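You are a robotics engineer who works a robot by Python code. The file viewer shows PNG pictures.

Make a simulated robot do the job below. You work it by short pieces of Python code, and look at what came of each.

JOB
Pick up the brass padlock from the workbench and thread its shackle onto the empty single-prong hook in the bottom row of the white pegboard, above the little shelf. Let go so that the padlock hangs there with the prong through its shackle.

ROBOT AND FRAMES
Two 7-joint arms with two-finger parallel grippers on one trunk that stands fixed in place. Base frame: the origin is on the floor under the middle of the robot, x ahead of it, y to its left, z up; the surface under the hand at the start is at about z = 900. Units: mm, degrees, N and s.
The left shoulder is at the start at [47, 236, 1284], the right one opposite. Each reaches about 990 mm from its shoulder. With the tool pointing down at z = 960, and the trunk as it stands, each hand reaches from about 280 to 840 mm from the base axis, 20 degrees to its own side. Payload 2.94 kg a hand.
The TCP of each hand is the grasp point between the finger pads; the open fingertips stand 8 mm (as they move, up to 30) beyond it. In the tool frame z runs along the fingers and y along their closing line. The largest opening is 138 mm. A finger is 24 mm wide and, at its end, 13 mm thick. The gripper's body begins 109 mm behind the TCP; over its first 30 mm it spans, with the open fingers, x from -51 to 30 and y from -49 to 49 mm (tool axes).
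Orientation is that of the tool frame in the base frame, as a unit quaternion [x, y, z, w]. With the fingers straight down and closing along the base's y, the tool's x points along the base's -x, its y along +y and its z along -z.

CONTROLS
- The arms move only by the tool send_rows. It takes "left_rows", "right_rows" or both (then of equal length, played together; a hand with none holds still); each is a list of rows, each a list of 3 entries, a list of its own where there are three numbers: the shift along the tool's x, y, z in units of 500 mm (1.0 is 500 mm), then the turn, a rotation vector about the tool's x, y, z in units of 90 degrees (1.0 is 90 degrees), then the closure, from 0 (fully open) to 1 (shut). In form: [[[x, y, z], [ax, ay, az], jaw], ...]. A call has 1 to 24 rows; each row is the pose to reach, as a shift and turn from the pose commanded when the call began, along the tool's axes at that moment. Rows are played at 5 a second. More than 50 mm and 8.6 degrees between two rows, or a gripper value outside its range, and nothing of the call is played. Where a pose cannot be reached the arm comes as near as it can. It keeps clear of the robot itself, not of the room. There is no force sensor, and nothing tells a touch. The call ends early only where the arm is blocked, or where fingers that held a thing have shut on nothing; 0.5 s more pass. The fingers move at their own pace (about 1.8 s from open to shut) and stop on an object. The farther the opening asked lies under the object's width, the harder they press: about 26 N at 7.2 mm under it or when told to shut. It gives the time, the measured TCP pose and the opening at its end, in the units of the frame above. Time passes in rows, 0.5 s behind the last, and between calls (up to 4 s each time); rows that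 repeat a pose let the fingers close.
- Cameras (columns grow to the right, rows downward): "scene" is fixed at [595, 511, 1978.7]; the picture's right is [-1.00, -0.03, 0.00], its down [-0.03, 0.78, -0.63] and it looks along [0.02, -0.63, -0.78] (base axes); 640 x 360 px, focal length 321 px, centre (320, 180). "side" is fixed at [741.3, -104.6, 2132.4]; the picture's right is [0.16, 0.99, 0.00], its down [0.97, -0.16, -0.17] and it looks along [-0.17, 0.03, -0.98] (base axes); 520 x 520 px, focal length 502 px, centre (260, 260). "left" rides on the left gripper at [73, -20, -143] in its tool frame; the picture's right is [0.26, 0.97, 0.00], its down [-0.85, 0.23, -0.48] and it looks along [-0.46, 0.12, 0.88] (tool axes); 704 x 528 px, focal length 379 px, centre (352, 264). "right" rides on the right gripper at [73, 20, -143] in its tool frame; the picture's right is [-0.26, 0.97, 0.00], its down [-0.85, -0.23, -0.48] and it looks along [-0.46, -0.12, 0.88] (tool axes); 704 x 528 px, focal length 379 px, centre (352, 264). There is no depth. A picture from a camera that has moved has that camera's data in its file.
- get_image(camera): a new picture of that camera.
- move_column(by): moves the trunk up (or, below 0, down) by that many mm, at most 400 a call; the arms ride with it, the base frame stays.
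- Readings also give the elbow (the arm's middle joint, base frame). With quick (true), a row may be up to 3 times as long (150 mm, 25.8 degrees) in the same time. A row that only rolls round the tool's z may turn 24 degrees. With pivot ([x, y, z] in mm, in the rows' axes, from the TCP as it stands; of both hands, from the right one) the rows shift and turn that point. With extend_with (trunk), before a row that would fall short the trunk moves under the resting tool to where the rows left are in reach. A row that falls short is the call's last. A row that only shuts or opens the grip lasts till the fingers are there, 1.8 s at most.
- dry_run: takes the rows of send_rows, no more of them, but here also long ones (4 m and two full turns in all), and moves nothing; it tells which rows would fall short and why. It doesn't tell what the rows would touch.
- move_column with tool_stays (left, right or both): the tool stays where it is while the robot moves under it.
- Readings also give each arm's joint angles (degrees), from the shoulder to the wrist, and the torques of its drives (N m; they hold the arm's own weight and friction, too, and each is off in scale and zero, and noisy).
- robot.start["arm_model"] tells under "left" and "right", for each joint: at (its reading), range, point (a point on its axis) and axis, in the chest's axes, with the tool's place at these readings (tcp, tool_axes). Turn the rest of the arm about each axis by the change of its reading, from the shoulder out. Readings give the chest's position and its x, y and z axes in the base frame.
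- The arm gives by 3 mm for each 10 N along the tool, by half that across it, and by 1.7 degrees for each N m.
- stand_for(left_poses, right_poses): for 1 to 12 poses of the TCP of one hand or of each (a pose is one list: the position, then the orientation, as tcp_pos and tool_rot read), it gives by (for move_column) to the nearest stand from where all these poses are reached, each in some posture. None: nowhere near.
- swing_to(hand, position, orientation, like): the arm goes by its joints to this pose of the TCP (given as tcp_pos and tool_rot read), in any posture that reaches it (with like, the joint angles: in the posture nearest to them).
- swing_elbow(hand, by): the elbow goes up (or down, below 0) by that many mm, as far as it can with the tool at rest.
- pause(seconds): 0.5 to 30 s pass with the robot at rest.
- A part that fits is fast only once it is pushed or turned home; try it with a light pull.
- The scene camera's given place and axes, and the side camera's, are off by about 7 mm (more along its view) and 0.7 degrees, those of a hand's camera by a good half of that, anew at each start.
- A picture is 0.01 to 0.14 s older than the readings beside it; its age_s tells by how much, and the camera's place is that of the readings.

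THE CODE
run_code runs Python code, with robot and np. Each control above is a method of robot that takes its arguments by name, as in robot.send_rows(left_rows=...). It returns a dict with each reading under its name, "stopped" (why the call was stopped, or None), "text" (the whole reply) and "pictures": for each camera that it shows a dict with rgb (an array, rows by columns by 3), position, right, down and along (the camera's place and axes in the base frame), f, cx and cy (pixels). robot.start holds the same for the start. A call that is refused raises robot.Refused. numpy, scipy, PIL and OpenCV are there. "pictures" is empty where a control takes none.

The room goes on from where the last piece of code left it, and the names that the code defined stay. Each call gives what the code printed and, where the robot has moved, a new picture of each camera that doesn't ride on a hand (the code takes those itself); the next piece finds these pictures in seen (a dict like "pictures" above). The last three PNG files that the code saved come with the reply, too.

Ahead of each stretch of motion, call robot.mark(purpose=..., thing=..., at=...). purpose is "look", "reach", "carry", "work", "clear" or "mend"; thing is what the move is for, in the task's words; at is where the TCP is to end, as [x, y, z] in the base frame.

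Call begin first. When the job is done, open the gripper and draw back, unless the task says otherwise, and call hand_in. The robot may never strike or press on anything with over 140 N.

Request:
begin()

```text
The code runs in /workdir/runs/start0.
time_s: 0.0
left_tcp_pos: [418.4, 110.7, 1532.5]
left_tool_rot: [-0.001, 1.0, -0.001, 0.0]
left_opening: 137.8
left_joint angles: [159.3, 50.2, -122.7, 60.6, -29.5, 115.2, -145.8]
left_joint torques: [14.65, 3.9, 4.31, -7.47, 1.3, 0.05, 0.01]
left_elbow: [197.0, 320.3, 1617.6]
right_tcp_pos: [455.0, -229.3, 1536.4]
right_tool_rot: [0.0, 1.0, 0.0, -0.001]
right_opening: 137.8
right_joint angles: [167.5, 12.3, 133.3, 67.9, 29.1, 115.2, 144.3]
right_joint torques: [13.47, 4.12, -4.11, -7.83, 0.75, 0.01, -0.28]
right_elbow: [164.1, -120.6, 1622.0]
trunk travel left (down, up): [-416.0, 319.0]
chest position: [17.5, 0.8, 1244.1]
chest axes: [[0.9988, 0.0, -0.0491], [0.0, 1.0, -0.0001], [0.0491, 0.0001, 0.9988]]
at 0 s; pictures: scene, side
```

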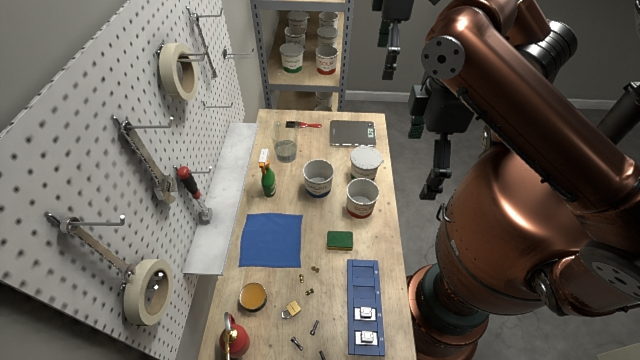

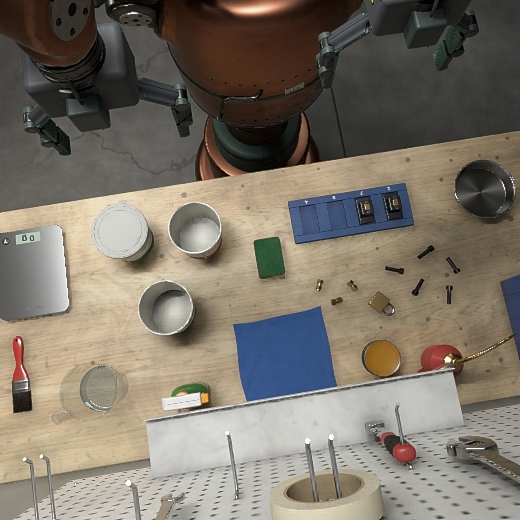

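```python
from PIL import Image
import json
print(robot.start.keys())
print(robot.start['text'])
print(robot.start['arm_model'])
P={}
for c in ['scene','side','left','right']:
    r=robot.get_image(camera=c)
    P[c]=r['pictures'][c]
    print(c,{k:v for k,v in P[c].items() if k!='rgb'})
def up(p,box,s,name):
    im=Image.fromarray(p['rgb']).crop(box); im=im.resize((im.width*s,im.height*s),Image.BICUBIC); im.save(name)
up(P['scene'],(0,0,640,360),3,'scene.png')
up(P['side'],(0,0,520,520),3,'side.png')
up(P['left'],(0,0,704,528),2,'left.png')
```

```text
dict_keys(['stopped', 'text', 'time_s', 'left_tcp_pos', 'left_tool_rot', 'left_opening', 'left_joint angles', 'left_joint torques', 'left_elbow', 'right_tcp_pos', 'right_tool_rot', 'right_opening', 'right_joint angles', 'right_joint torques', 'right_elbow', 'trunk travel left (down, up)', 'chest position', 'chest axes', 'pictures', 'arm_model'])
time_s: 0.0
left_tcp_pos: [418.4, 110.7, 1532.5]
left_tool_rot: [-0.001, 1.0, -0.001, 0.0]
left_opening: 137.8
left_joint angles: [159.3, 50.2, -122.7, 60.6, -29.5, 115.2, -145.8]
left_joint torques: [14.65, 3.9, 4.31, -7.47, 1.3, 0.05, 0.01]
left_elbow: [197.0, 320.3, 1617.6]
right_tcp_pos: [455.0, -229.3, 1536.4]
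right_tool_rot: [0.0, 1.0, 0.0, -0.001]
right_opening: 137.8
right_joint angles: [167.5, 12.3, 133.3, 67.9, 29.1, 115.2, 144.3]
right_joint torques: [13.47, 4.12, -4.11, -7.83, 0.75, 0.01, -0.28]
right_elbow: [164.1, -120.6, 1622.0]
trunk travel left (down, up): [-416.0, 319.0]
chest position: [17.5, 0.8, 1244.1]
chest axes: [[0.9988, 0.0, -0.0491], [0.0, 1.0, -0.0001], [0.0491, 0.0001, 0.9988]]
{'left': {'at': [159.26, 50.21, -122.71, 60.64, -29.52, 115.16, -145.81], 'range': [[-66.0, 170.0], [-23.0, 147.0], [-147.0, 147.0], [2.0, 144.0], [-164.0, 164.0], [-115.0, 115.0], [-172.0, 172.0]], 'point': [[19.7, 174.9, 0.1], [27.4, 236.3, 40.5], [60.7, 268.8, 142.8], [159.7, 320.9, 381.9], [237.9, 284.3, 457.9], [372.2, 111.0, 564.8], [374.9, 110.9, 509.9]], 'axis': [[0.0001, -0.9553, -0.2956], [-0.9353, -0.1047, 0.3381], [-0.2967, -0.2888, -0.9102], [0.6827, 0.6023, -0.4137], [-0.7274, 0.507, -0.4624], [0.5602, 0.828, 0.0265], [-0.0494, 0.0014, 0.9988]], 'slides': [False, False, False, False, False, False, False], 'tcp': [384.9, 110.6, 308.2], 'tool_axes': [[-0.9988, -0.0013, -0.0494], [-0.0013, 1.0, -0.0015], [0.0494, -0.0014, -0.9988]]}, 'right': {'at': [167.51, 12.31, 133.28, 67.93, 29.11, 115.16, 144.33], 'range': [[-66.0, 170.0], [-23.0, 147.0], [-147.0, 147.0], [2.0, 144.0], [-164.0, 164.0], [-115.0, 115.0], [-172.0, 172.0]], 'point': [[19.7, -175.0, 0.1], [24.4, -236.2, 41.4], [48.6, -194.8, 142.9], [126.6, -120.9, 384.1], [203.7, -159.9, 460.1], [409.5, -230.7, 570.3], [412.2, -230.7, 515.3]], 'axis': [[-0.0001, -0.9554, 0.2955], [0.9764, -0.0639, -0.2063], [0.2152, 0.3687, 0.9043], [0.6983, 0.5892, -0.4064], [0.7135, -0.5277, 0.4609], [0.5823, 0.8125, 0.0288], [0.0493, 0.0001, -0.9988]], 'slides': [False, False, False, False, False, False, False], 'tcp': [422.2, -230.7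, 313.6], 'tool_axes': [[-0.9988, 0.0, -0.0493], [-0.0001, 1.0, 0.0], [0.0493, 0.0001, -0.9988]]}}
scene {'position': array([ 595. ,  511. , 1978.7]), 'right': array([-0.9994, -0.0345,  0.    ]), 'down': array([-0.0269,  0.778 , -0.6277]), 'along': array([ 0.0217, -0.6274, -0.7784]), 'f': 320.9, 'cx': 320.0, 'cy': 180.0, 'age_s': 0.081}
side {'position': array([ 741.3, -104.6, 2132.4]), 'right': array([0.1607, 0.987 , 0.    ]), 'down': array([ 0.972 , -0.1583, -0.1738]), 'along': array([-0.1715,  0.0279, -0.9848]), 'f': 502.1, 'cx': 260.0, 'cy': 260.0, 'age_s': 0.051}
left {'position': array([ 345.4,   91.2, 1676.7]), 'right': array([-0.2631,  0.9648, -0.0023]), 'down': array([0.8479, 0.2324, 0.4766]), 'along': array([ 0.4603,  0.1234, -0.8791]), 'f': 378.8, 'cx': 352.0, 'cy': 264.0, 'age_s': 0.04}
right {'position': array([ 382.5, -209.7, 1679.6]), 'right': array([2.600e-01, 9.656e-01, 9.000e-04]), 'down': array([ 0.8481, -0.229 ,  0.4777]), 'along': array([ 0.4615, -0.1234, -0.8785]), 'f': 378.8, 'cx': 352.0, 'cy': 264.0, 'age_s': 0.039}
at 0 s; pictures: scene.png, side.png, left.png
```

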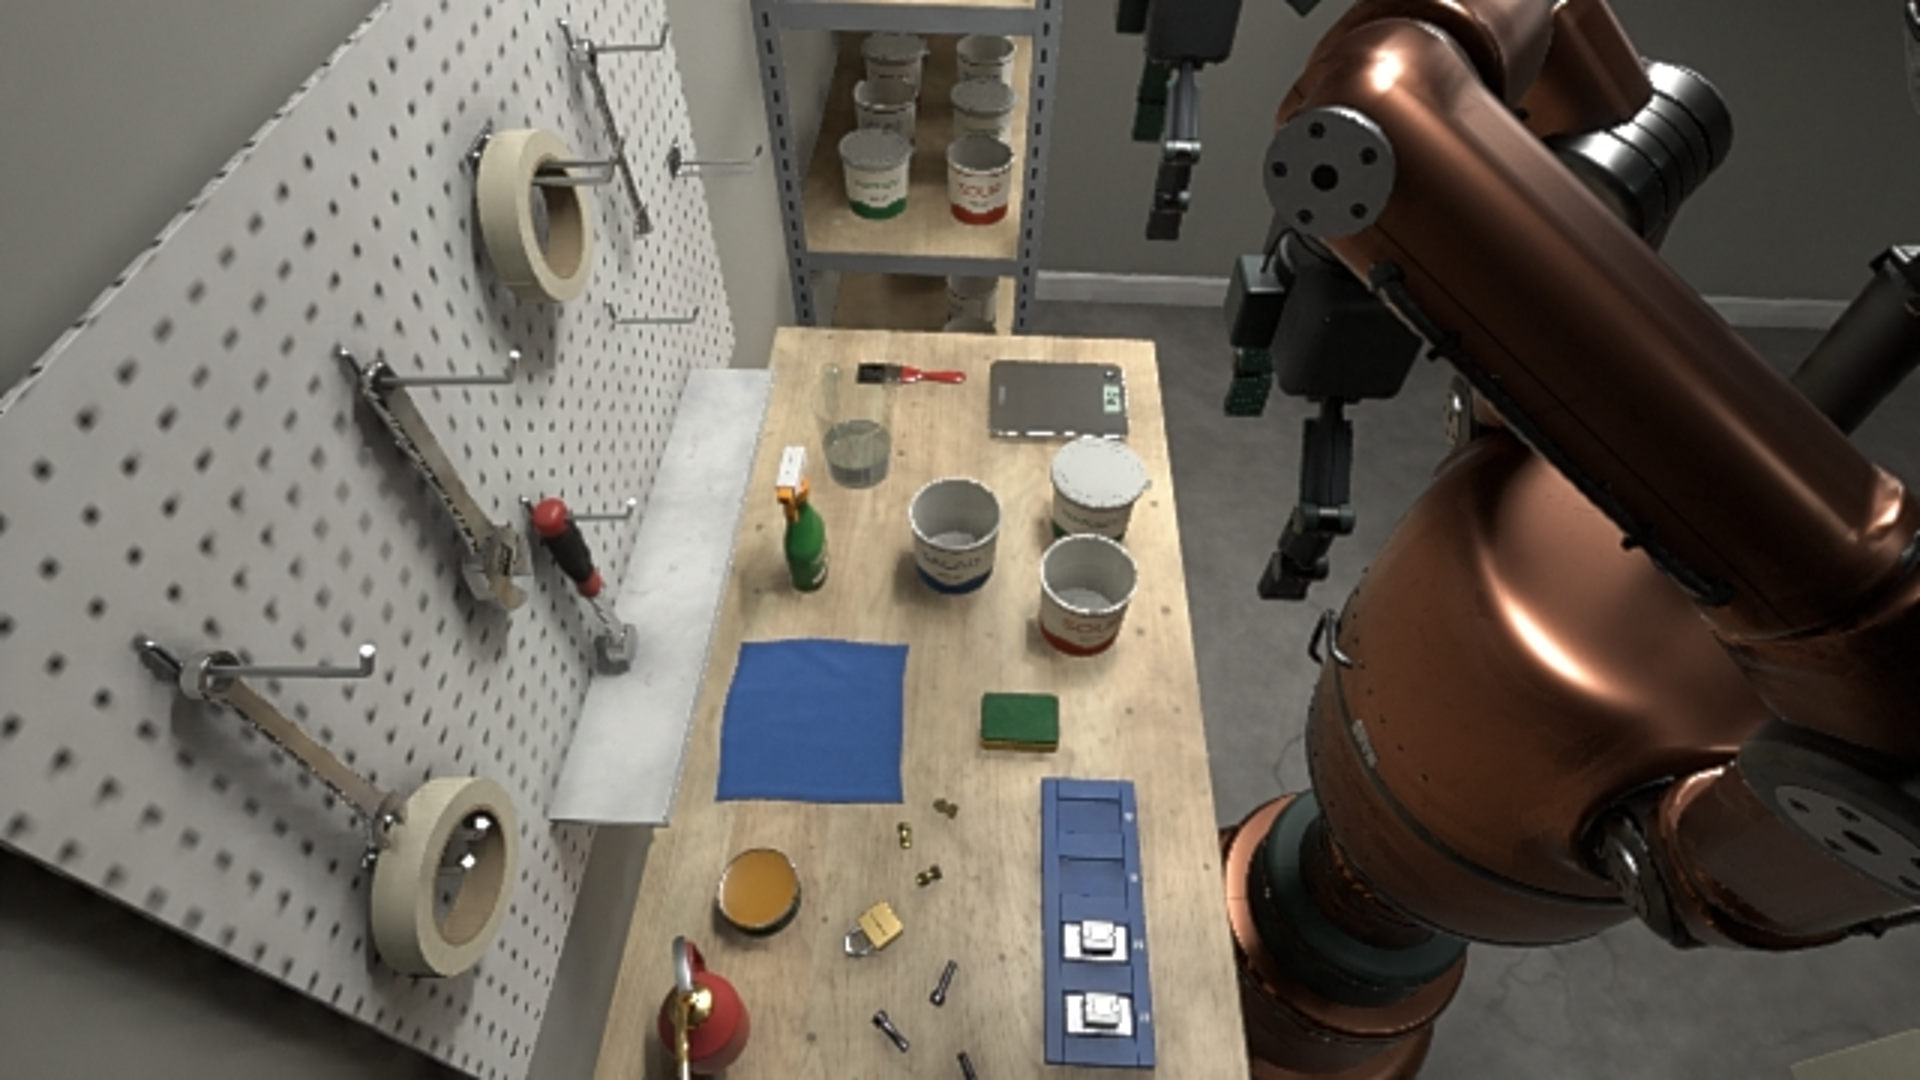

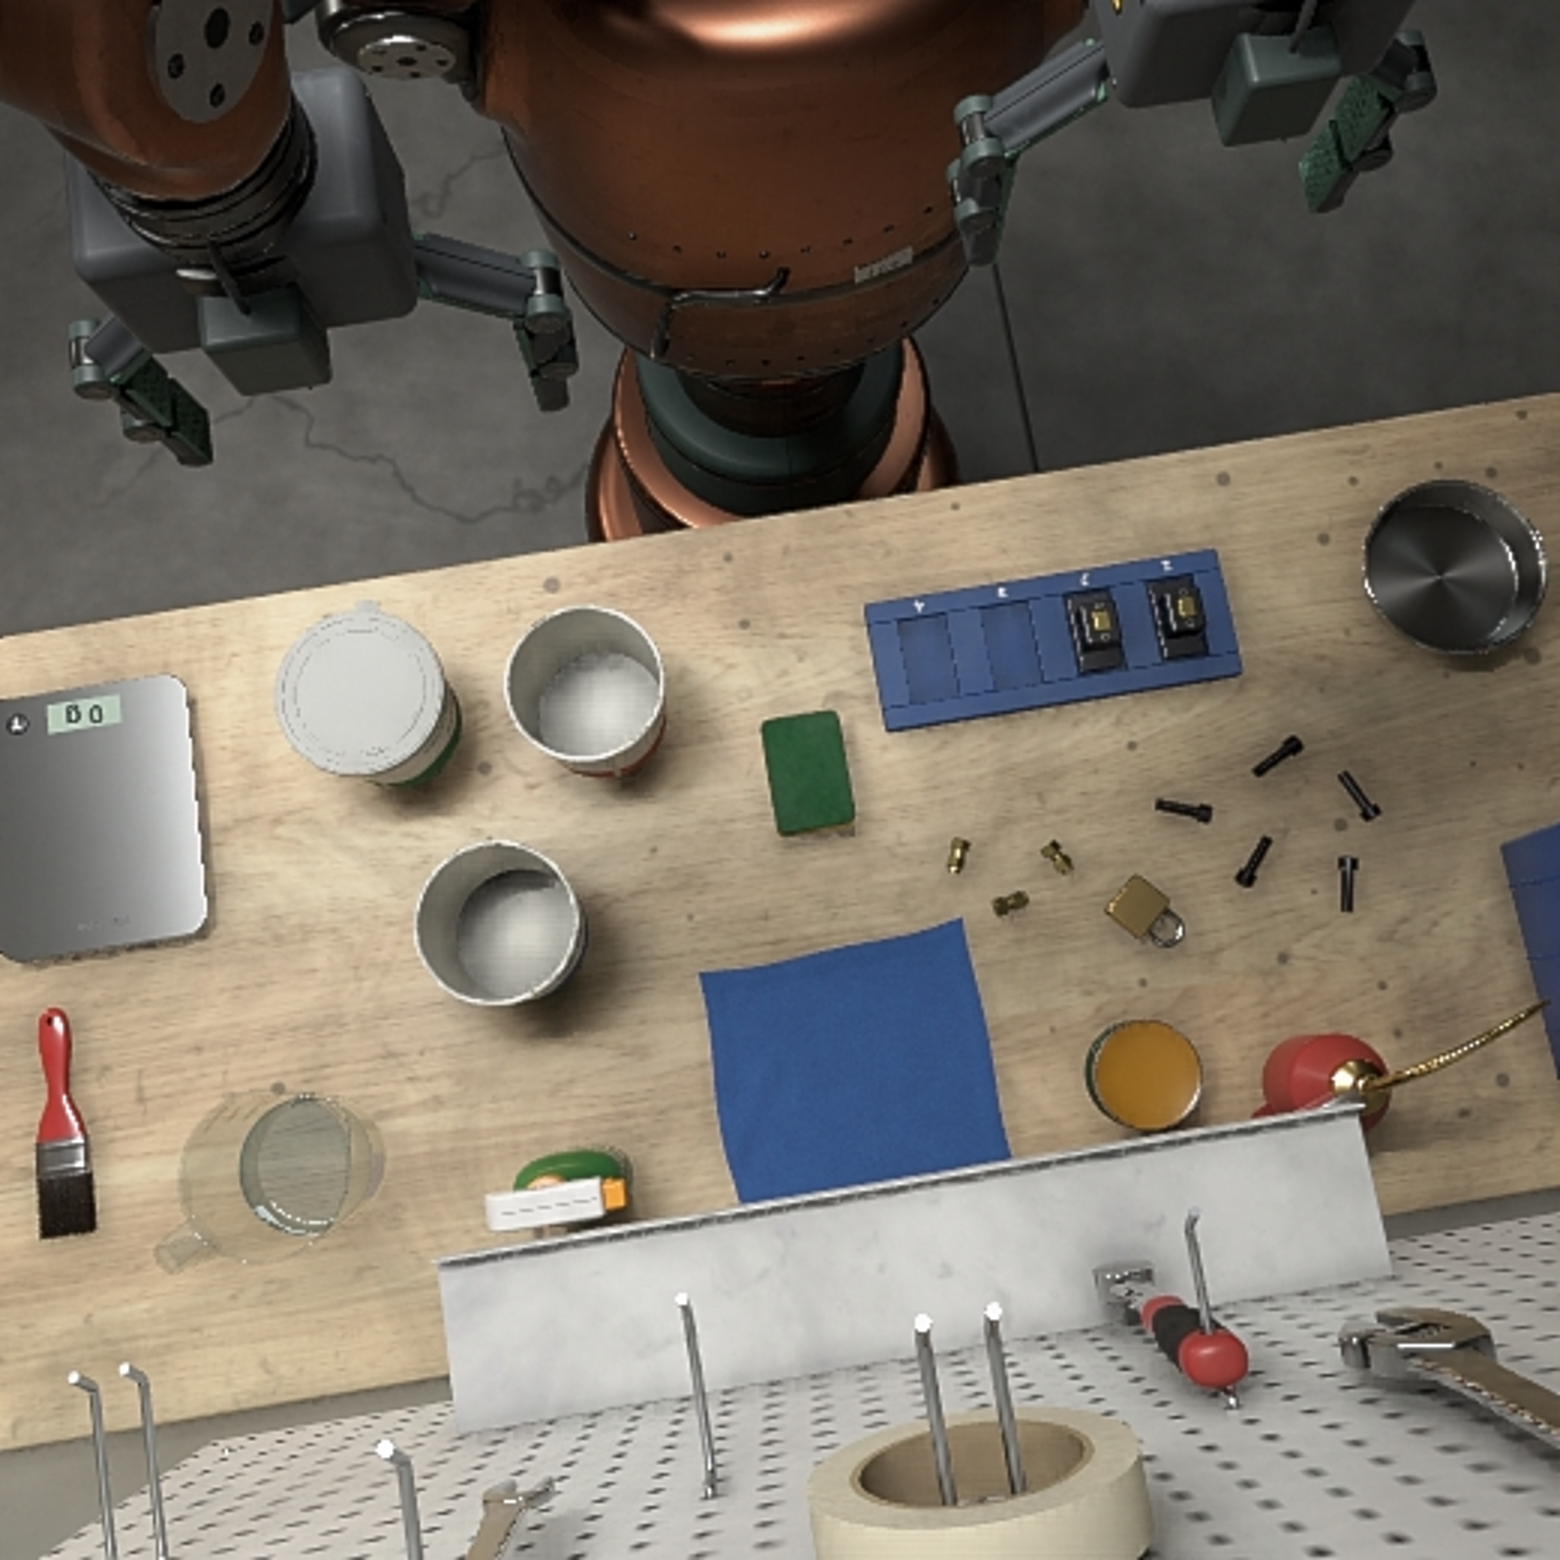

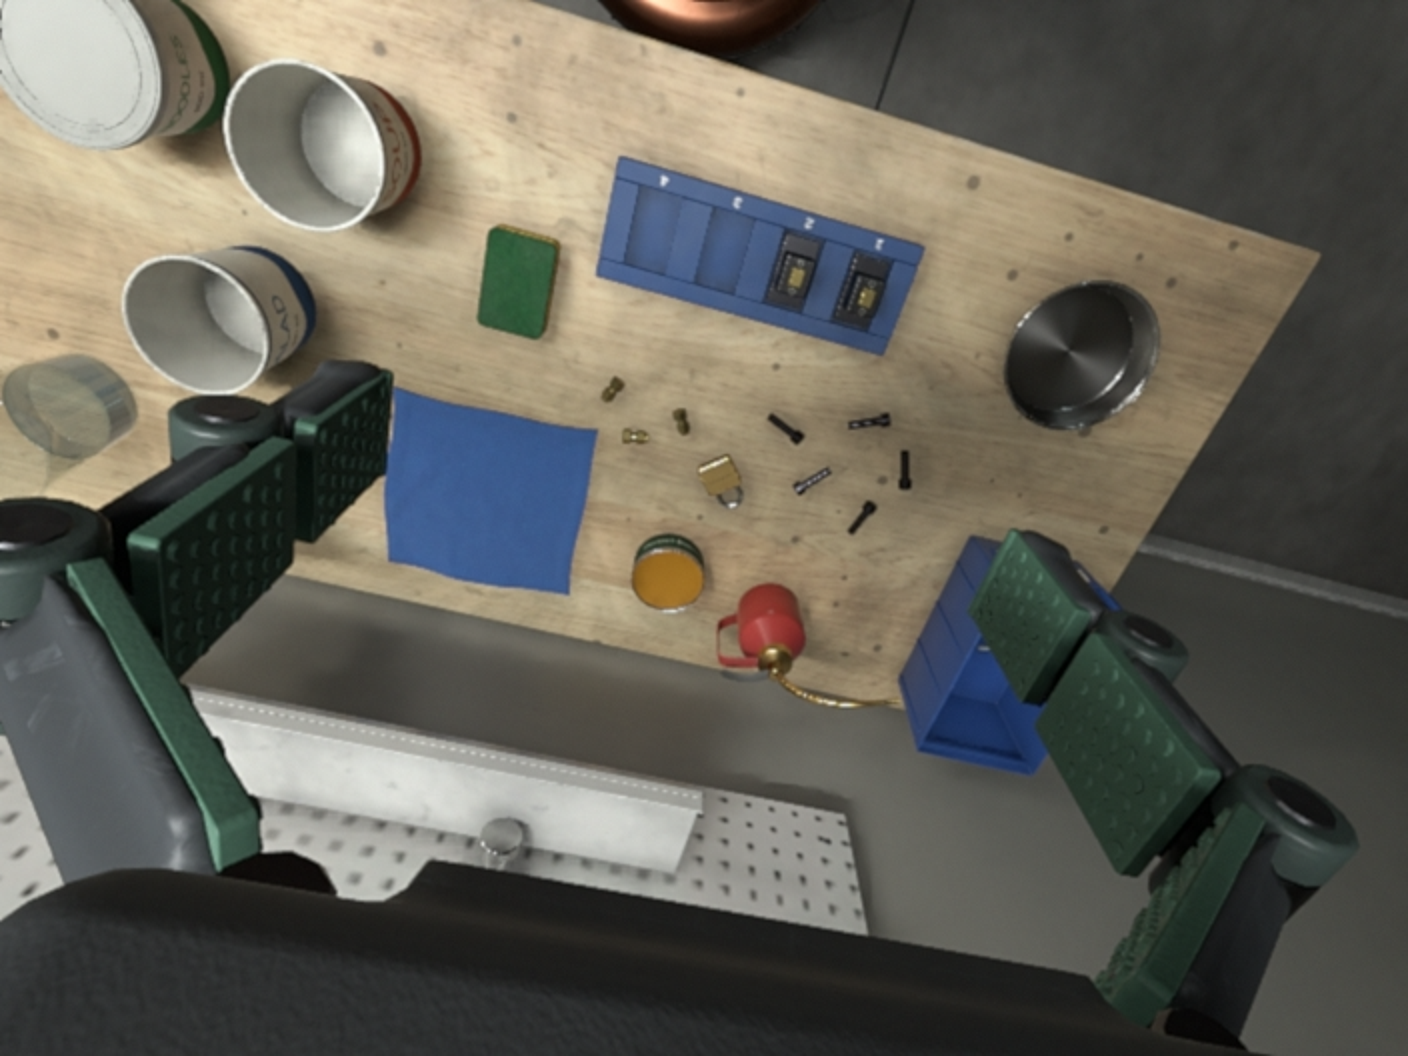

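```python
up(P['right'],(0,0,704,528),2,'right.png')
up(P['scene'],(180,0,280,130),10,'a.png')
up(P['side'],(200,410,270,520),10,'b.png')
```

```text
at 0 s; pictures: right.png, a.png, b.png
```

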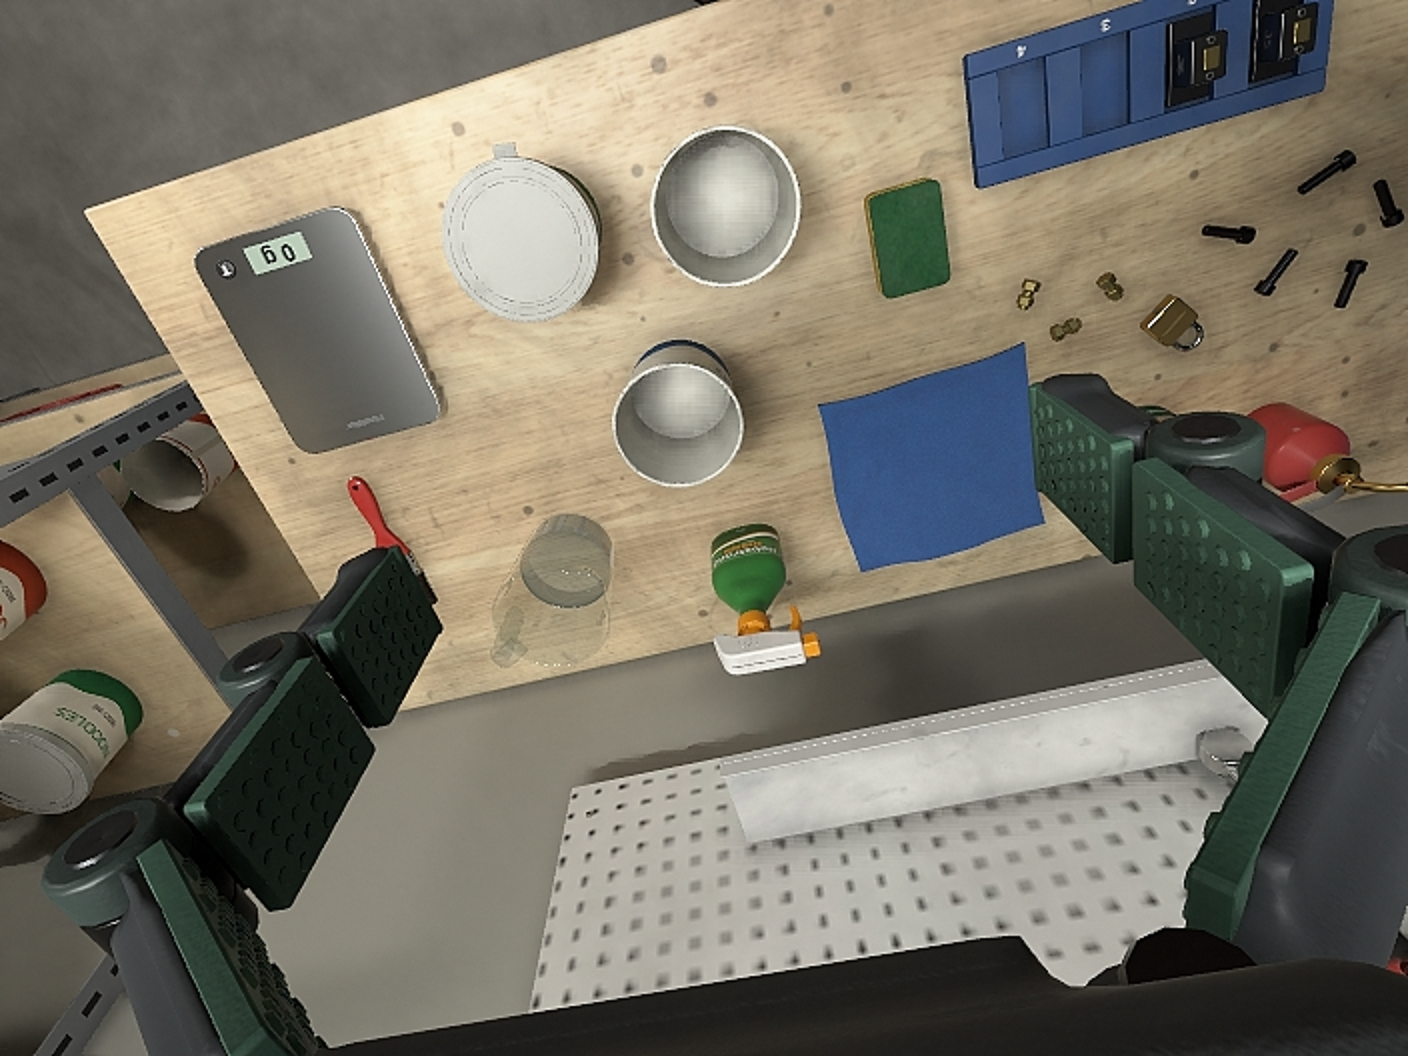

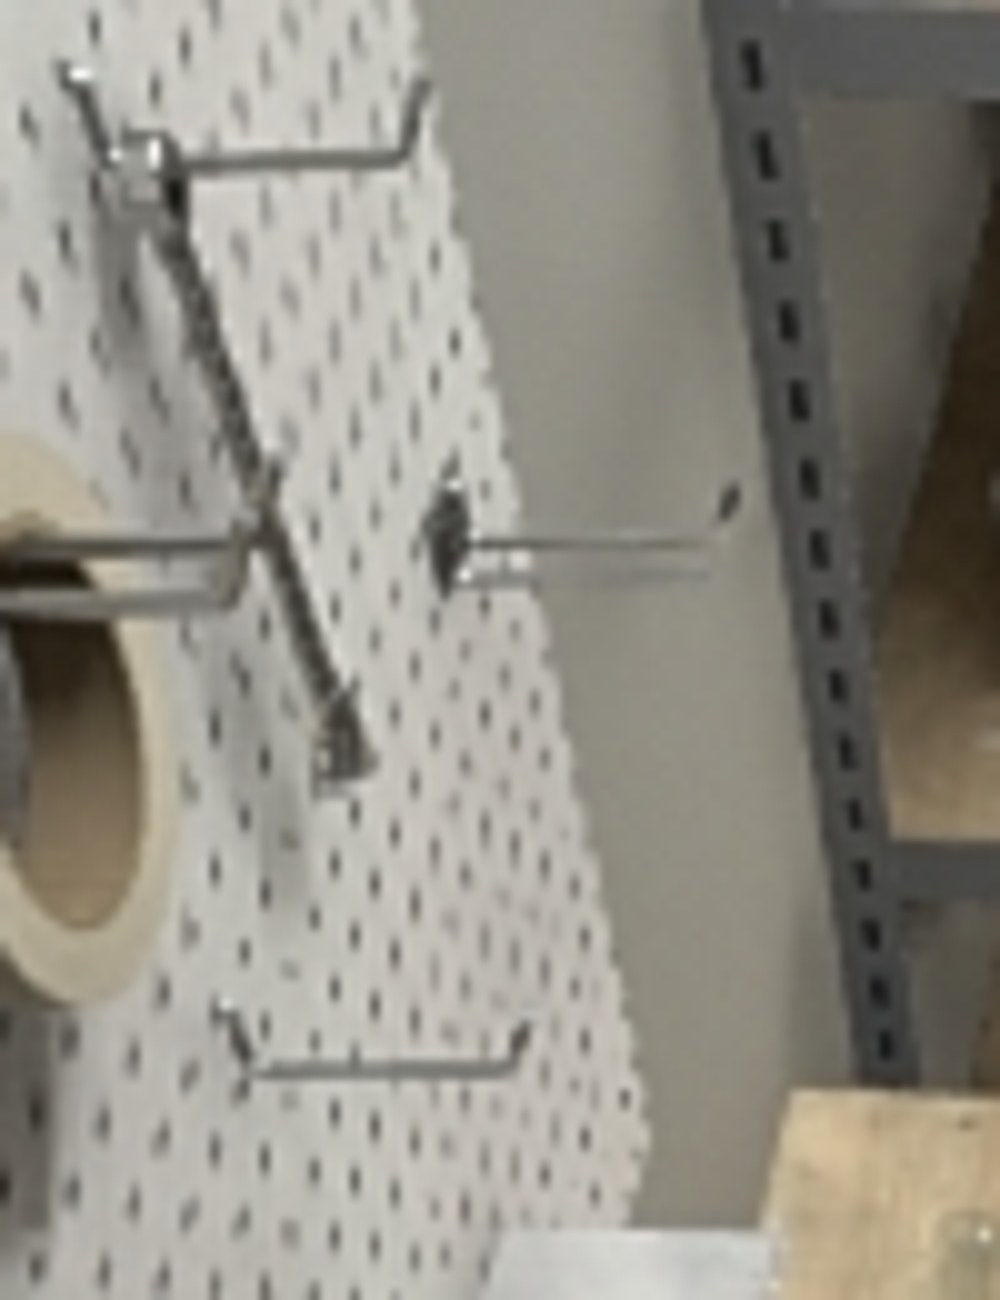

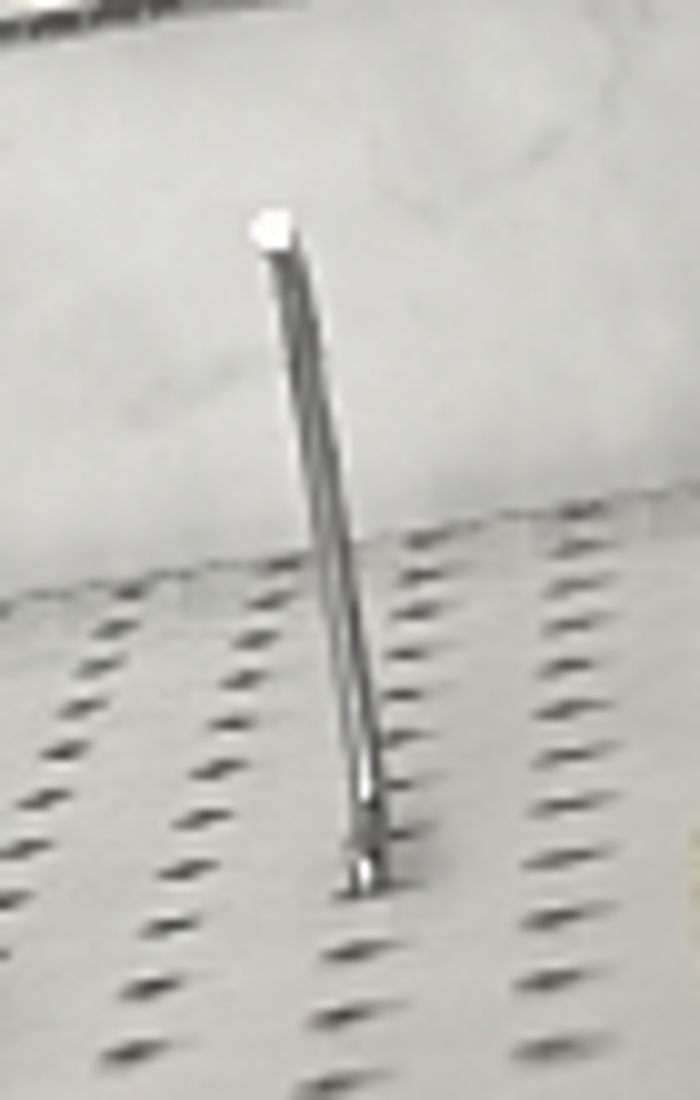

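```python
def avg(c,n=8):
    acc=None
    for i in range(n):
        p=robot.get_image(camera=c)['pictures'][c]
        acc=p['rgb'].astype(float) if acc is None else acc+p['rgb']
    p=dict(p); p['f32']=acc/n; p['rgb']=np.clip(acc/n+.5,0,255).astype(np.uint8); return p
for c in P: P[c]=avg(c,6)
def ray(p,u,v):
    d=p['along']+p['right']*(u-p['cx'])/p['f']+p['down']*(v-p['cy'])/p['f']
    return np.array(p['position'],float),d/np.linalg.norm(d)
def proj(p,X):
    d=np.asarray(X,float)-p['position']; z=d@p['along']
    return np.stack([p['cx']+p['f']*(d@p['right'])/z,p['cy']+p['f']*(d@p['down'])/z],-1)
def tri(obs):
    A=np.zeros((3,3));b=np.zeros(3)
    for p,u,v in obs:
        o,d=ray(p,u,v);M=np.eye(3)-np.outer(d,d);A+=M;b+=M@o
    X=np.linalg.solve(A,b)
    return X.round(1),[ (proj(p,X)-[u,v]).round(1) for p,u,v in obs]
def onz(p,u,v,z):
    o,d=ray(p,u,v);return o+d*(z-o[2])/d[2]
print('tip',tri([(P['scene'],232.7,102.3),(P['side'],227.3,433.0)]))
print('bend',tri([(P['scene'],231.2,106.8),(P['side'],229.2,436.0)]))
print('root',tri([(P['scene'],205.3,107.3),(P['side'],236.8,490)]))
print('top',tri([(P['scene'],202.5,101.2),(P['side'],236.5,497.5)]))
print('lock',tri([(P['scene'],881/3,922/3),(P['side'],1138/3,905/3),(P['left'],719/2,477/2),(P['right'],1171/2,320/2)]))
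print('shelf corner',tri([(P['scene'],668/3,823/3),(P['side'],1364/3,1105/3),(P['left'],702/2,812/2)]))
print('shelf corner',tri([(P['scene'],772/3,370/3),(P['side'],438/3,1262/3),(P['right'],722/2,778/2)]))
def crop(p,c,h,s):
    im=Image.fromarray(p['rgb']).crop((c[0]-h,c[1]-h,c[0]+h,c[1]+h)); return im.resize((im.width*s,im.height*s),Image.BICUBIC)
W=Image.new('RGB',(1440,1440))
for i,(c,cc) in enumerate([('scene',(291,309)),('side',(382,304)),('left',(360,241)),('right',(586,161))]):
    W.paste(crop(P[c],cc,24,15),(720*(i%2),720*(i//2)))
W.save('a.png')
```

```text
tip (array([ 843. , -162.8, 1455.5]), [array([ 1. , -0.1]), array([0.8, 2. ])])
bend (array([ 849.5, -162.1, 1441.4]), [array([ 1.1, -0.1]), array([0.9, 2.2])])
root (array([ 918.8, -162.5, 1437.3]), [array([ 1.4, -0. ]), array([1.1, 2.8])])
top (array([ 921.8, -162.9, 1456.6]), [array([ 1.1, -0. ]), array([0.9, 2.2])])
lock (array([679.5, 193.2, 923.3]), [array([3.3, 2.2]), array([-1.4,  1.1]), array([-1.9,  1.7]), array([1.1, 2.4])])
shelf corner (array([ 830.2,  219.4, 1246.5]), [array([2.1, 1.5]), array([-1. ,  1.3]), array([-0.8,  2.8])])
shelf corner (array([ 831.9, -314.9, 1249.1]), [array([1.4, 0.5]), array([-0.2,  2. ]), array([0.4, 1.3])])
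at 0 s; pictures: a.png
```

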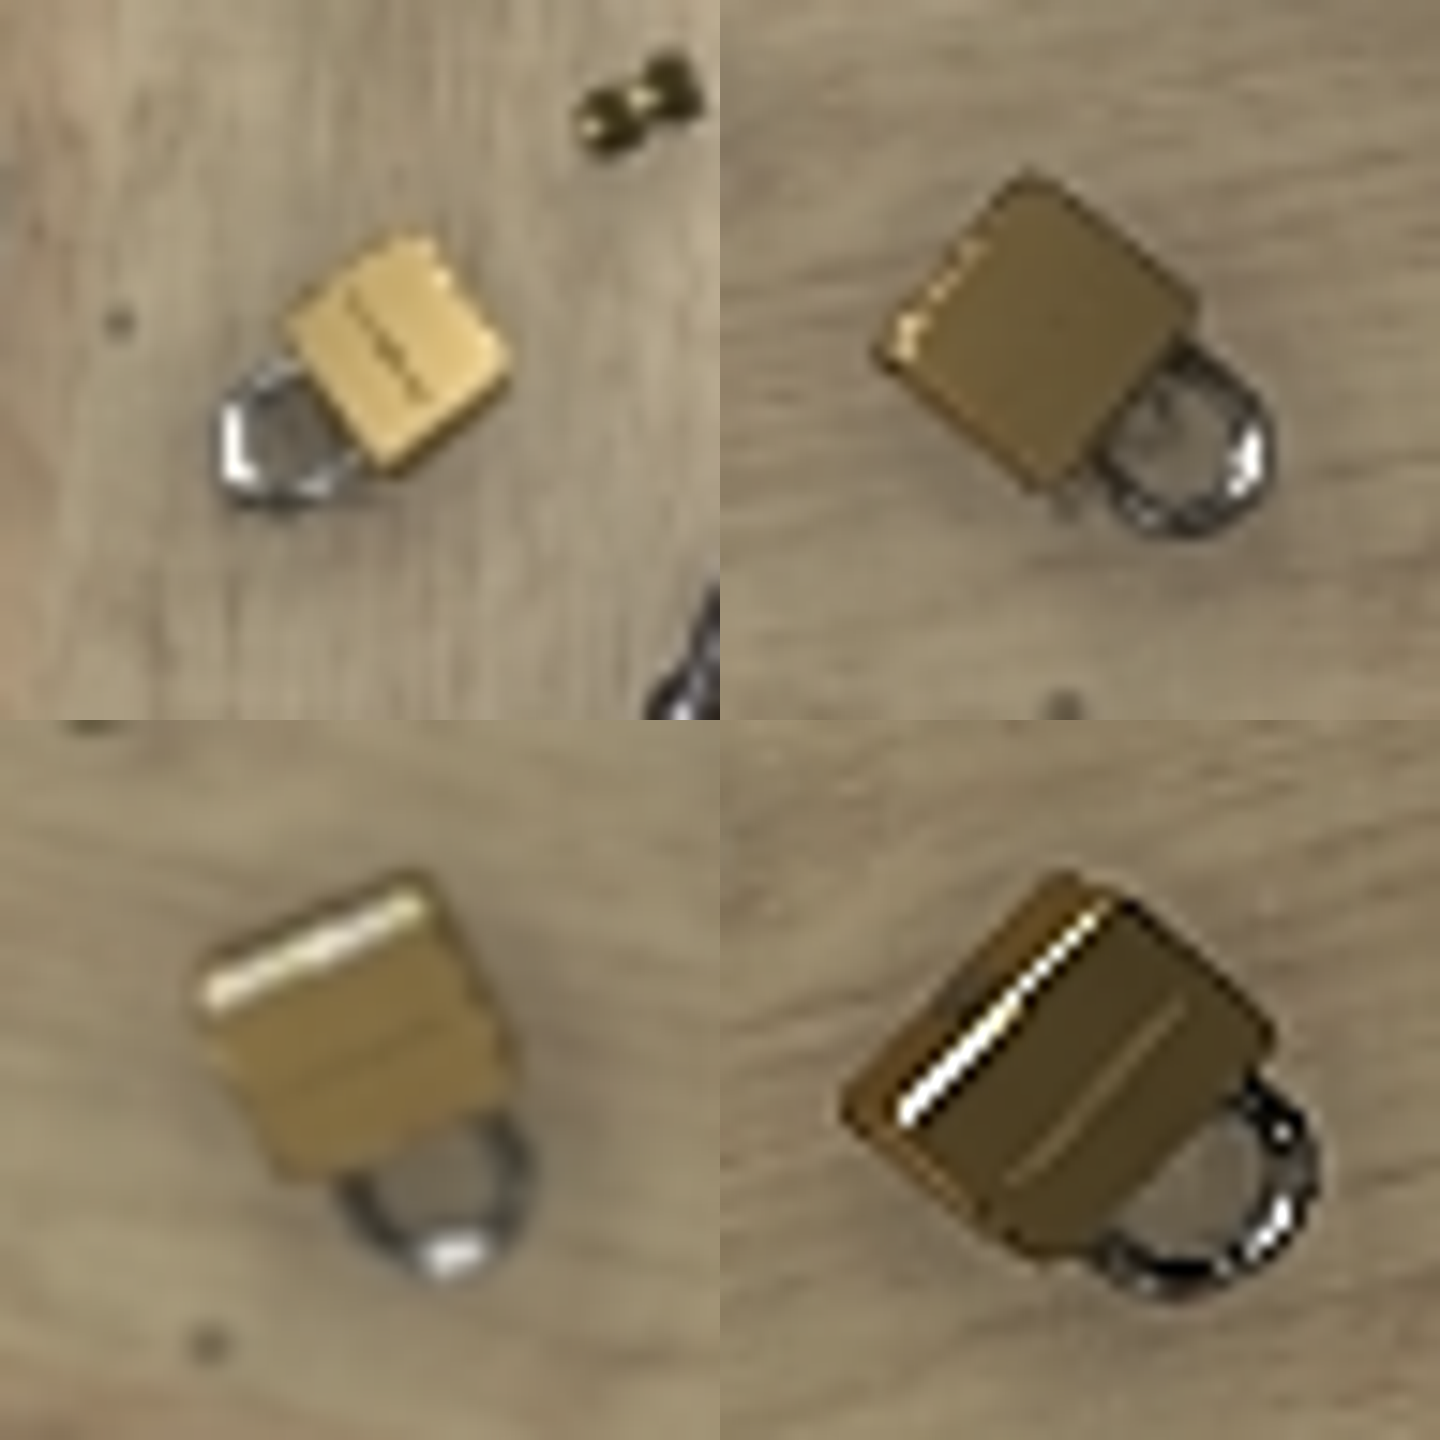

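```python
import cv2
from scipy.spatial.transform import Rotation as Rot, Slerp
from scipy.optimize import least_squares
def ortho(p,z=900,xr=(330,950),yr=(-750,700),s=1.0):
    xs=np.arange(xr[0],xr[1],s);ys=np.arange(yr[0],yr[1],s)
    X,Y=np.meshgrid(xs,ys,indexing='ij')
    uv=proj(p,np.stack([X,Y,np.full_like(X,z,dtype=float)],-1))-0.5
    return cv2.remap(p['rgb'],uv[...,0].astype(np.float32),uv[...,1].astype(np.float32),cv2.INTER_CUBIC)
O={c:ortho(P[c]) for c in P}
Image.fromarray(np.vstack([O['scene'],O['side']])).save('a.png')
Image.fromarray(np.vstack([O['left'],O['right']])).save('b.png')
```

```text
at 0 s; pictures: a.png, b.png
```

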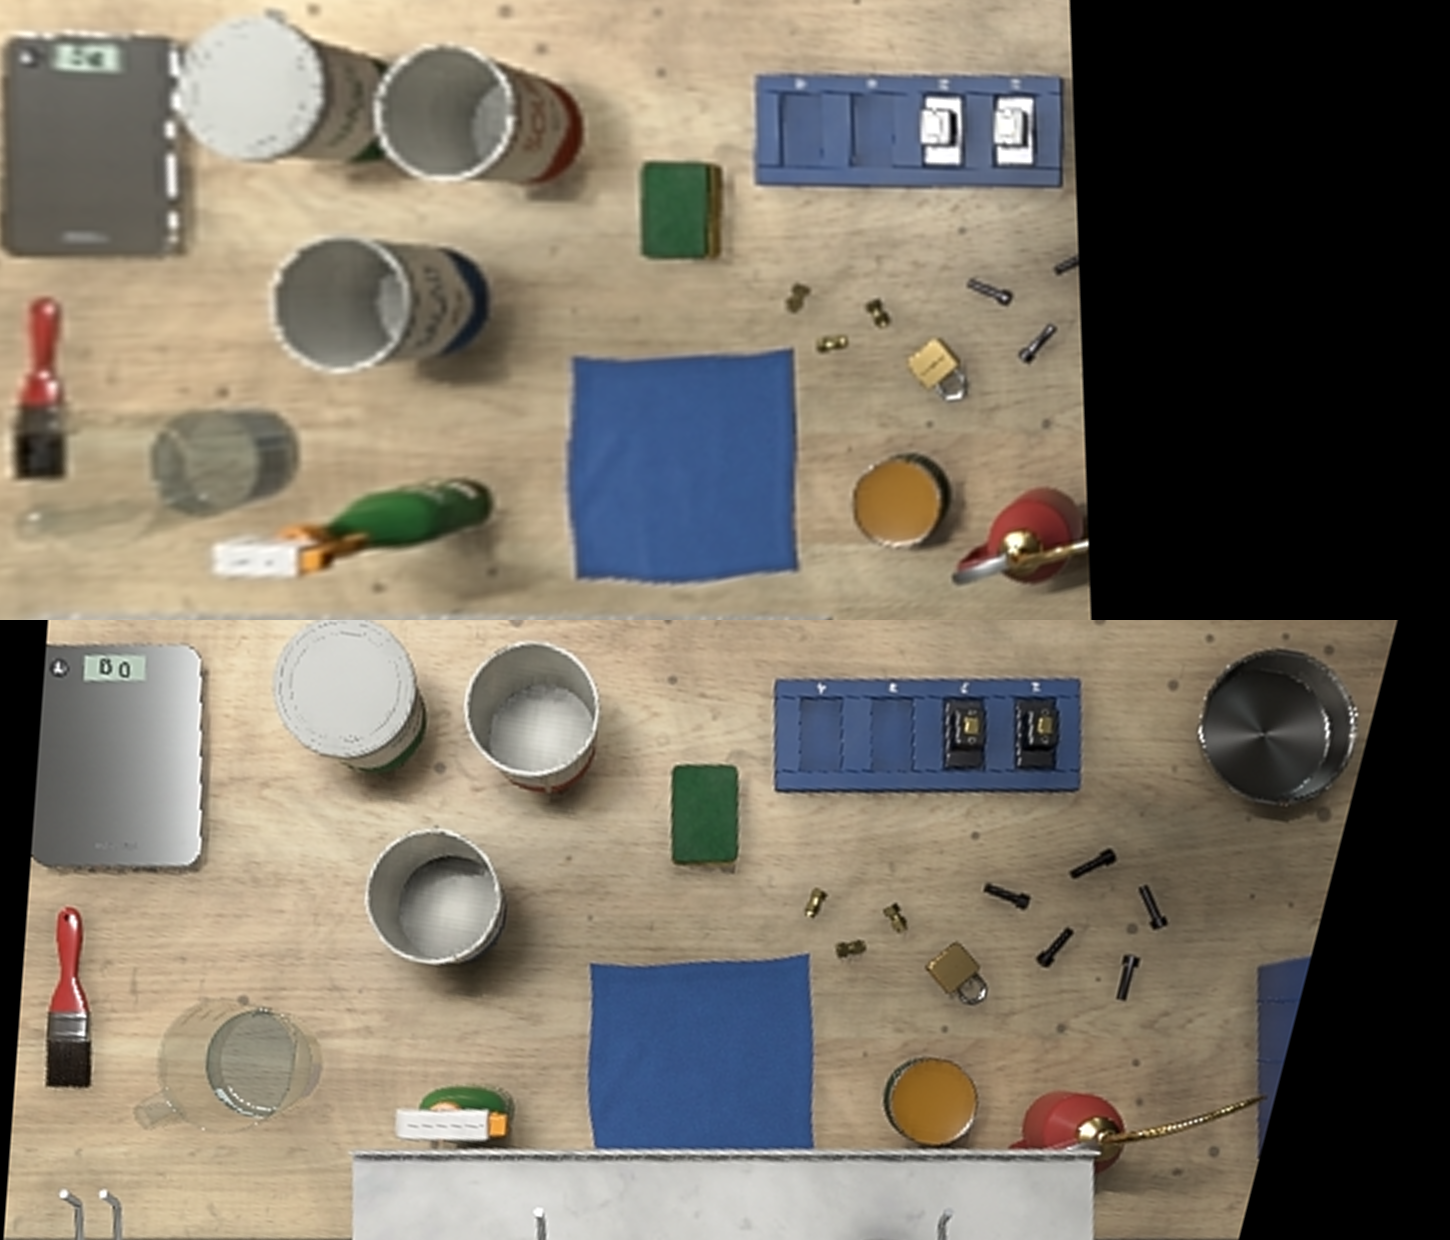

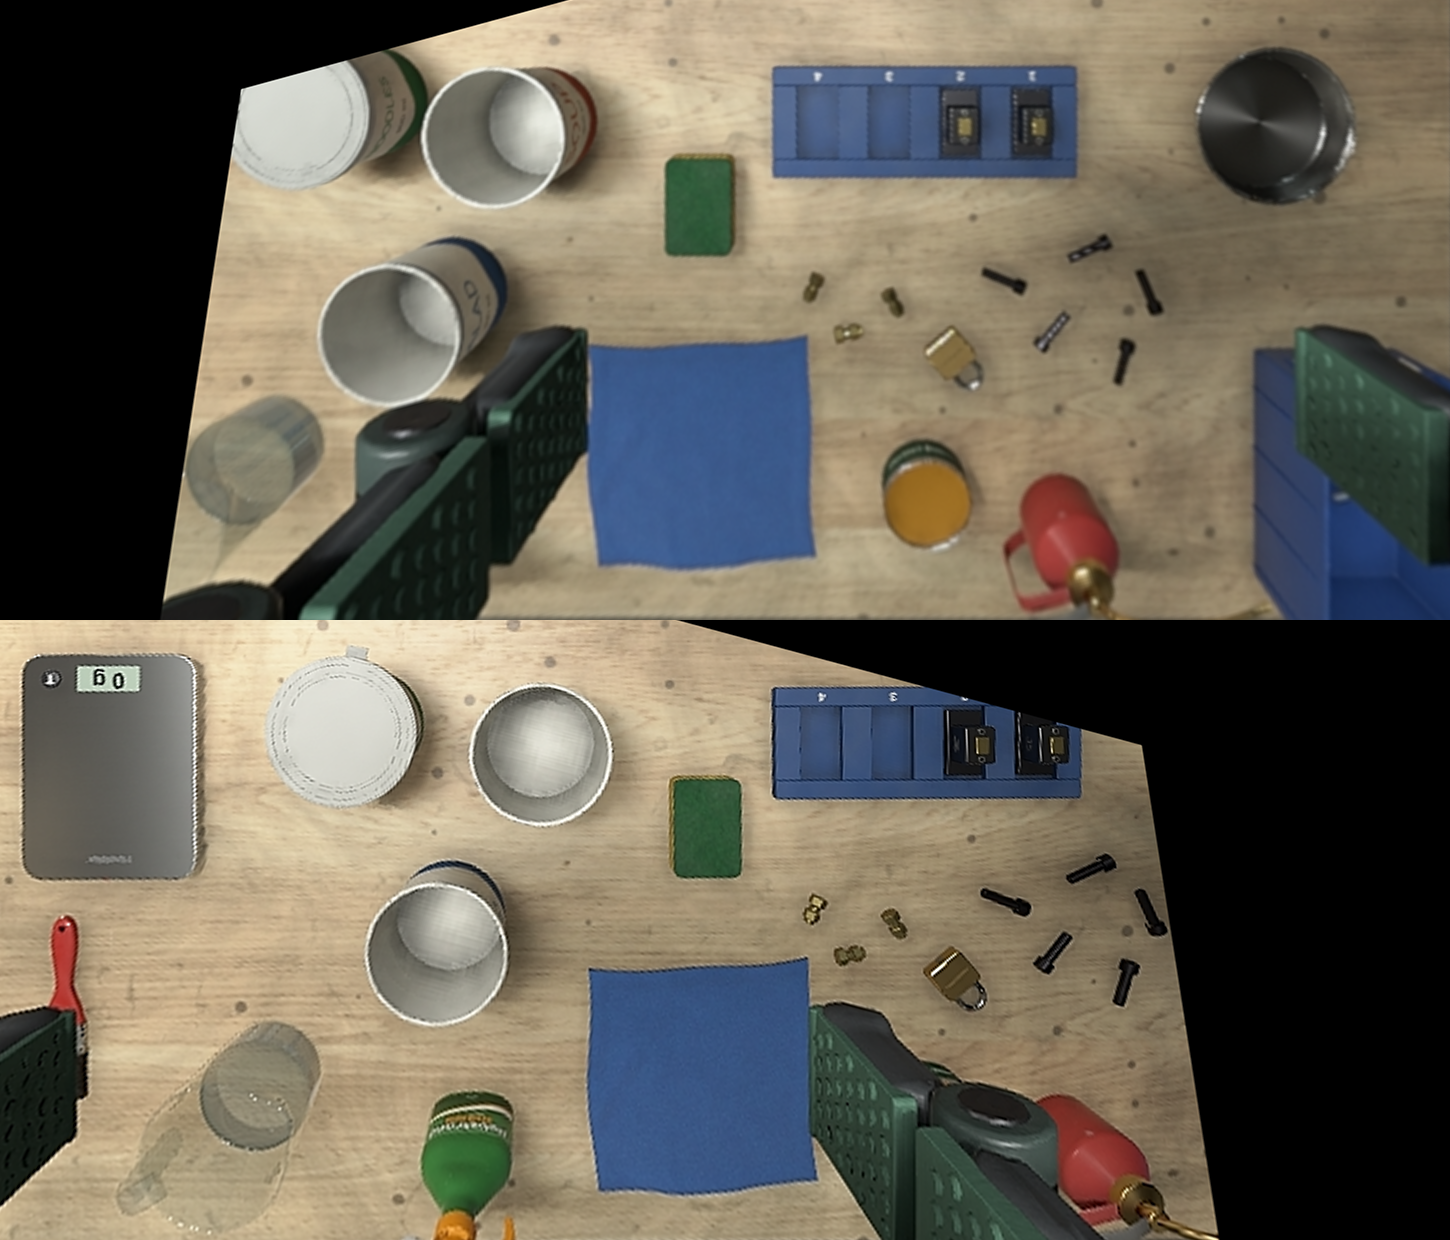

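```python
def hp(im):
    g=np.log(cv2.cvtColor(im,cv2.COLOR_RGB2GRAY).astype(np.float32)+20)
    return cv2.GaussianBlur(g,(0,0),2.0)-cv2.GaussianBlur(g,(0,0),7)
H={c:hp(O[c]) for c in O}
# features in side ortho (col,row)
feats=[(553,37-0),(670,58),(440,149),(570,237),(590,298),(244,380),(975,208),(1062,402),(946,420),(1173,65),(1210,18),(1132,440),(1164,417),(1211,531),(1243,508),(592,345),(808,335),(740,128),(905,198),(1324,32),(1274,5),(1215,365),(812,255)]
feats=[f for f in feats if f!=(553,37)]
off={'side':(0,0),'scene':(-16,14),'left':(-2,3),'right':(-1,5)}
def match(A,B,f,o,h=14,s=10):
    x,y=f
    if y-h<0: return None
    T=A[y-h:y+h+1,x-h:x+h+1]
    x0,y0=x+o[0]-h-s,y+o[1]-h-s
    if x0<0 or y0<0: return None
    S=B[y0:y0+2*(h+s)+1,x0:x0+2*(h+s)+1]
    if S.shape!=(2*(h+s)+1,)*2 or S.std()<1e-4: return None
    R=cv2.matchTemplate(S,T,cv2.TM_CCOEFF_NORMED)
    j,i=np.unravel_index(R.argmax(),R.shape)
    if min(i,j)==0 or max(i,j)==2*s: return None
    dx=.5*(R[j,i-1]-R[j,i+1])/(R[j,i-1]-2*R[j,i]+R[j,i+1]);dy=.5*(R[j-1,i]-R[j+1,i])/(R[j-1,i]-2*R[j,i]+R[j+1,i])
    return (x+o[0]+i-s+dx,y+o[1]+j-s+dy,R[j,i])
def o2w(f): return np.array([330+f[1],-750+f[0],900.])
tracks=[]
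for f in feats:
    t={'side':proj(P['side'],o2w(f))}; s=''
    for c in ['scene','left','right']:
        m=match(H['side'],H[c],f,off[c])
        if m and m[2]>0.75:
            t[c]=proj(P[c],o2w(m)); s+=f' {c}:({m[0]-f[0]:.1f},{m[1]-f[1]:.1f},{m[2]:.2f})'
    print(f,s)
    if len(t)>1: tracks.append(('plane',t))
for f in [(600,570),(816,559),(398,579),(513,560),(550,42),(409,439),(181,361)]:
    t={'right':proj(P['right'],o2w(f))}; s=''
    for c,o in [('scene',(-19,10)),('left',(0,-3)),('side',(1,-5))]:
        m=match(H['right'],H[c],f,o)
        if m and m[2]>0.8:
            t[c]=proj(P[c],o2w(m)); s+=f' {c}:({m[0]-f[0]:.1f},{m[1]-f[1]:.1f},{m[2]:.2f})'
    print(f,s)
    if len(t)>1: tracks.append(('plane',t))
W=Image.new('RGB',(1440,960))
for i,(c,cc) in enumerate([('scene',(222,274)),('side',(454,369)),('left',(350,402)),('scene',(256,124)),('side',(147,421)),('right',(362,386))]):
    W.paste(crop(P[c],cc,16,15),(480*(i%3),480*(i//3)))
W.save('a.png')
W=Image.new('RGB',(1440,960))
for i,(c,cc) in enumerate([('scene',(185,273)),('side',(464,425)),('left',(338,434)),('scene',(230,123)),('side',(153,477)),('right',(374,421))]):
    W.paste(crop(P[c],cc,16,15),(480*(i%3),480*(i//3)))
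W.save('b.png')
```

```text
(670, 58)  scene:(-11.4,12.9,0.97) left:(0.2,2.3,0.99) right:(-3.1,4.2,0.99)
(440, 149)  right:(-2.5,4.8,0.98)
(570, 237)  scene:(-14.7,11.7,0.92) left:(1.1,1.1,0.98) right:(-1.8,4.4,0.98)
(590, 298)  scene:(-15.5,12.9,0.91) left:(0.9,0.7,0.96) right:(-1.8,4.6,0.96)
(244, 380) 
(975, 208)  scene:(-13.0,15.0,0.98) left:(-2.1,2.0,0.99) right:(-3.7,3.1,0.99)
(1062, 402)  scene:(-14.8,15.7,0.99) left:(-3.0,0.9,0.99) right:(-3.8,2.3,0.99)
(946, 420)  scene:(-15.0,14.9,0.96) left:(-2.1,0.6,0.94) right:(-2.7,2.4,0.95)
(1173, 65)  left:(-3.6,3.0,0.99)
(1210, 18) 
(1132, 440)  left:(-3.8,0.8,0.98) right:(-4.5,1.6,0.98)
(1164, 417)  left:(-3.7,1.0,0.98) right:(-5.5,1.7,0.89)
(1211, 531)  left:(-4.2,0.6,0.99)
(1243, 508)  left:(-5.8,1.1,0.88)
(592, 345)  scene:(-17.6,13.2,0.96) right:(-1.7,3.8,0.97)
(808, 335)  scene:(-15.7,14.8,0.99) left:(-1.8,1.7,0.99) right:(-0.9,2.9,0.99)
(740, 128)  scene:(-15.5,15.2,0.83)
(905, 198)  scene:(-12.4,14.0,0.89) left:(-1.8,2.2,0.93) right:(-4.2,3.7,0.93)
(1324, 32) 
(1274, 5) 
(1215, 365)  left:(-4.3,1.8,0.94)
(812, 255)  scene:(-18.8,14.8,0.91) left:(-2.1,3.5,0.90) right:(-2.7,4.6,0.89)
(600, 570)  scene:(-21.6,6.9,0.95) left:(0.1,-5.6,0.97)
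(816, 559)  scene:(-19.0,9.2,0.90) left:(-1.9,-4.3,0.91)
(398, 579)  scene:(-20.4,8.3,0.95)
(513, 560) 
(550, 42)  left:(4.0,-2.0,1.00)
(409, 439)  scene:(-17.6,6.7,0.85) side:(1.2,-5.5,0.97)
(181, 361)  scene:(-17.5,4.5,0.86) side:(2.6,-6.4,0.97)
at 0 s; pictures: a.png, b.png
```

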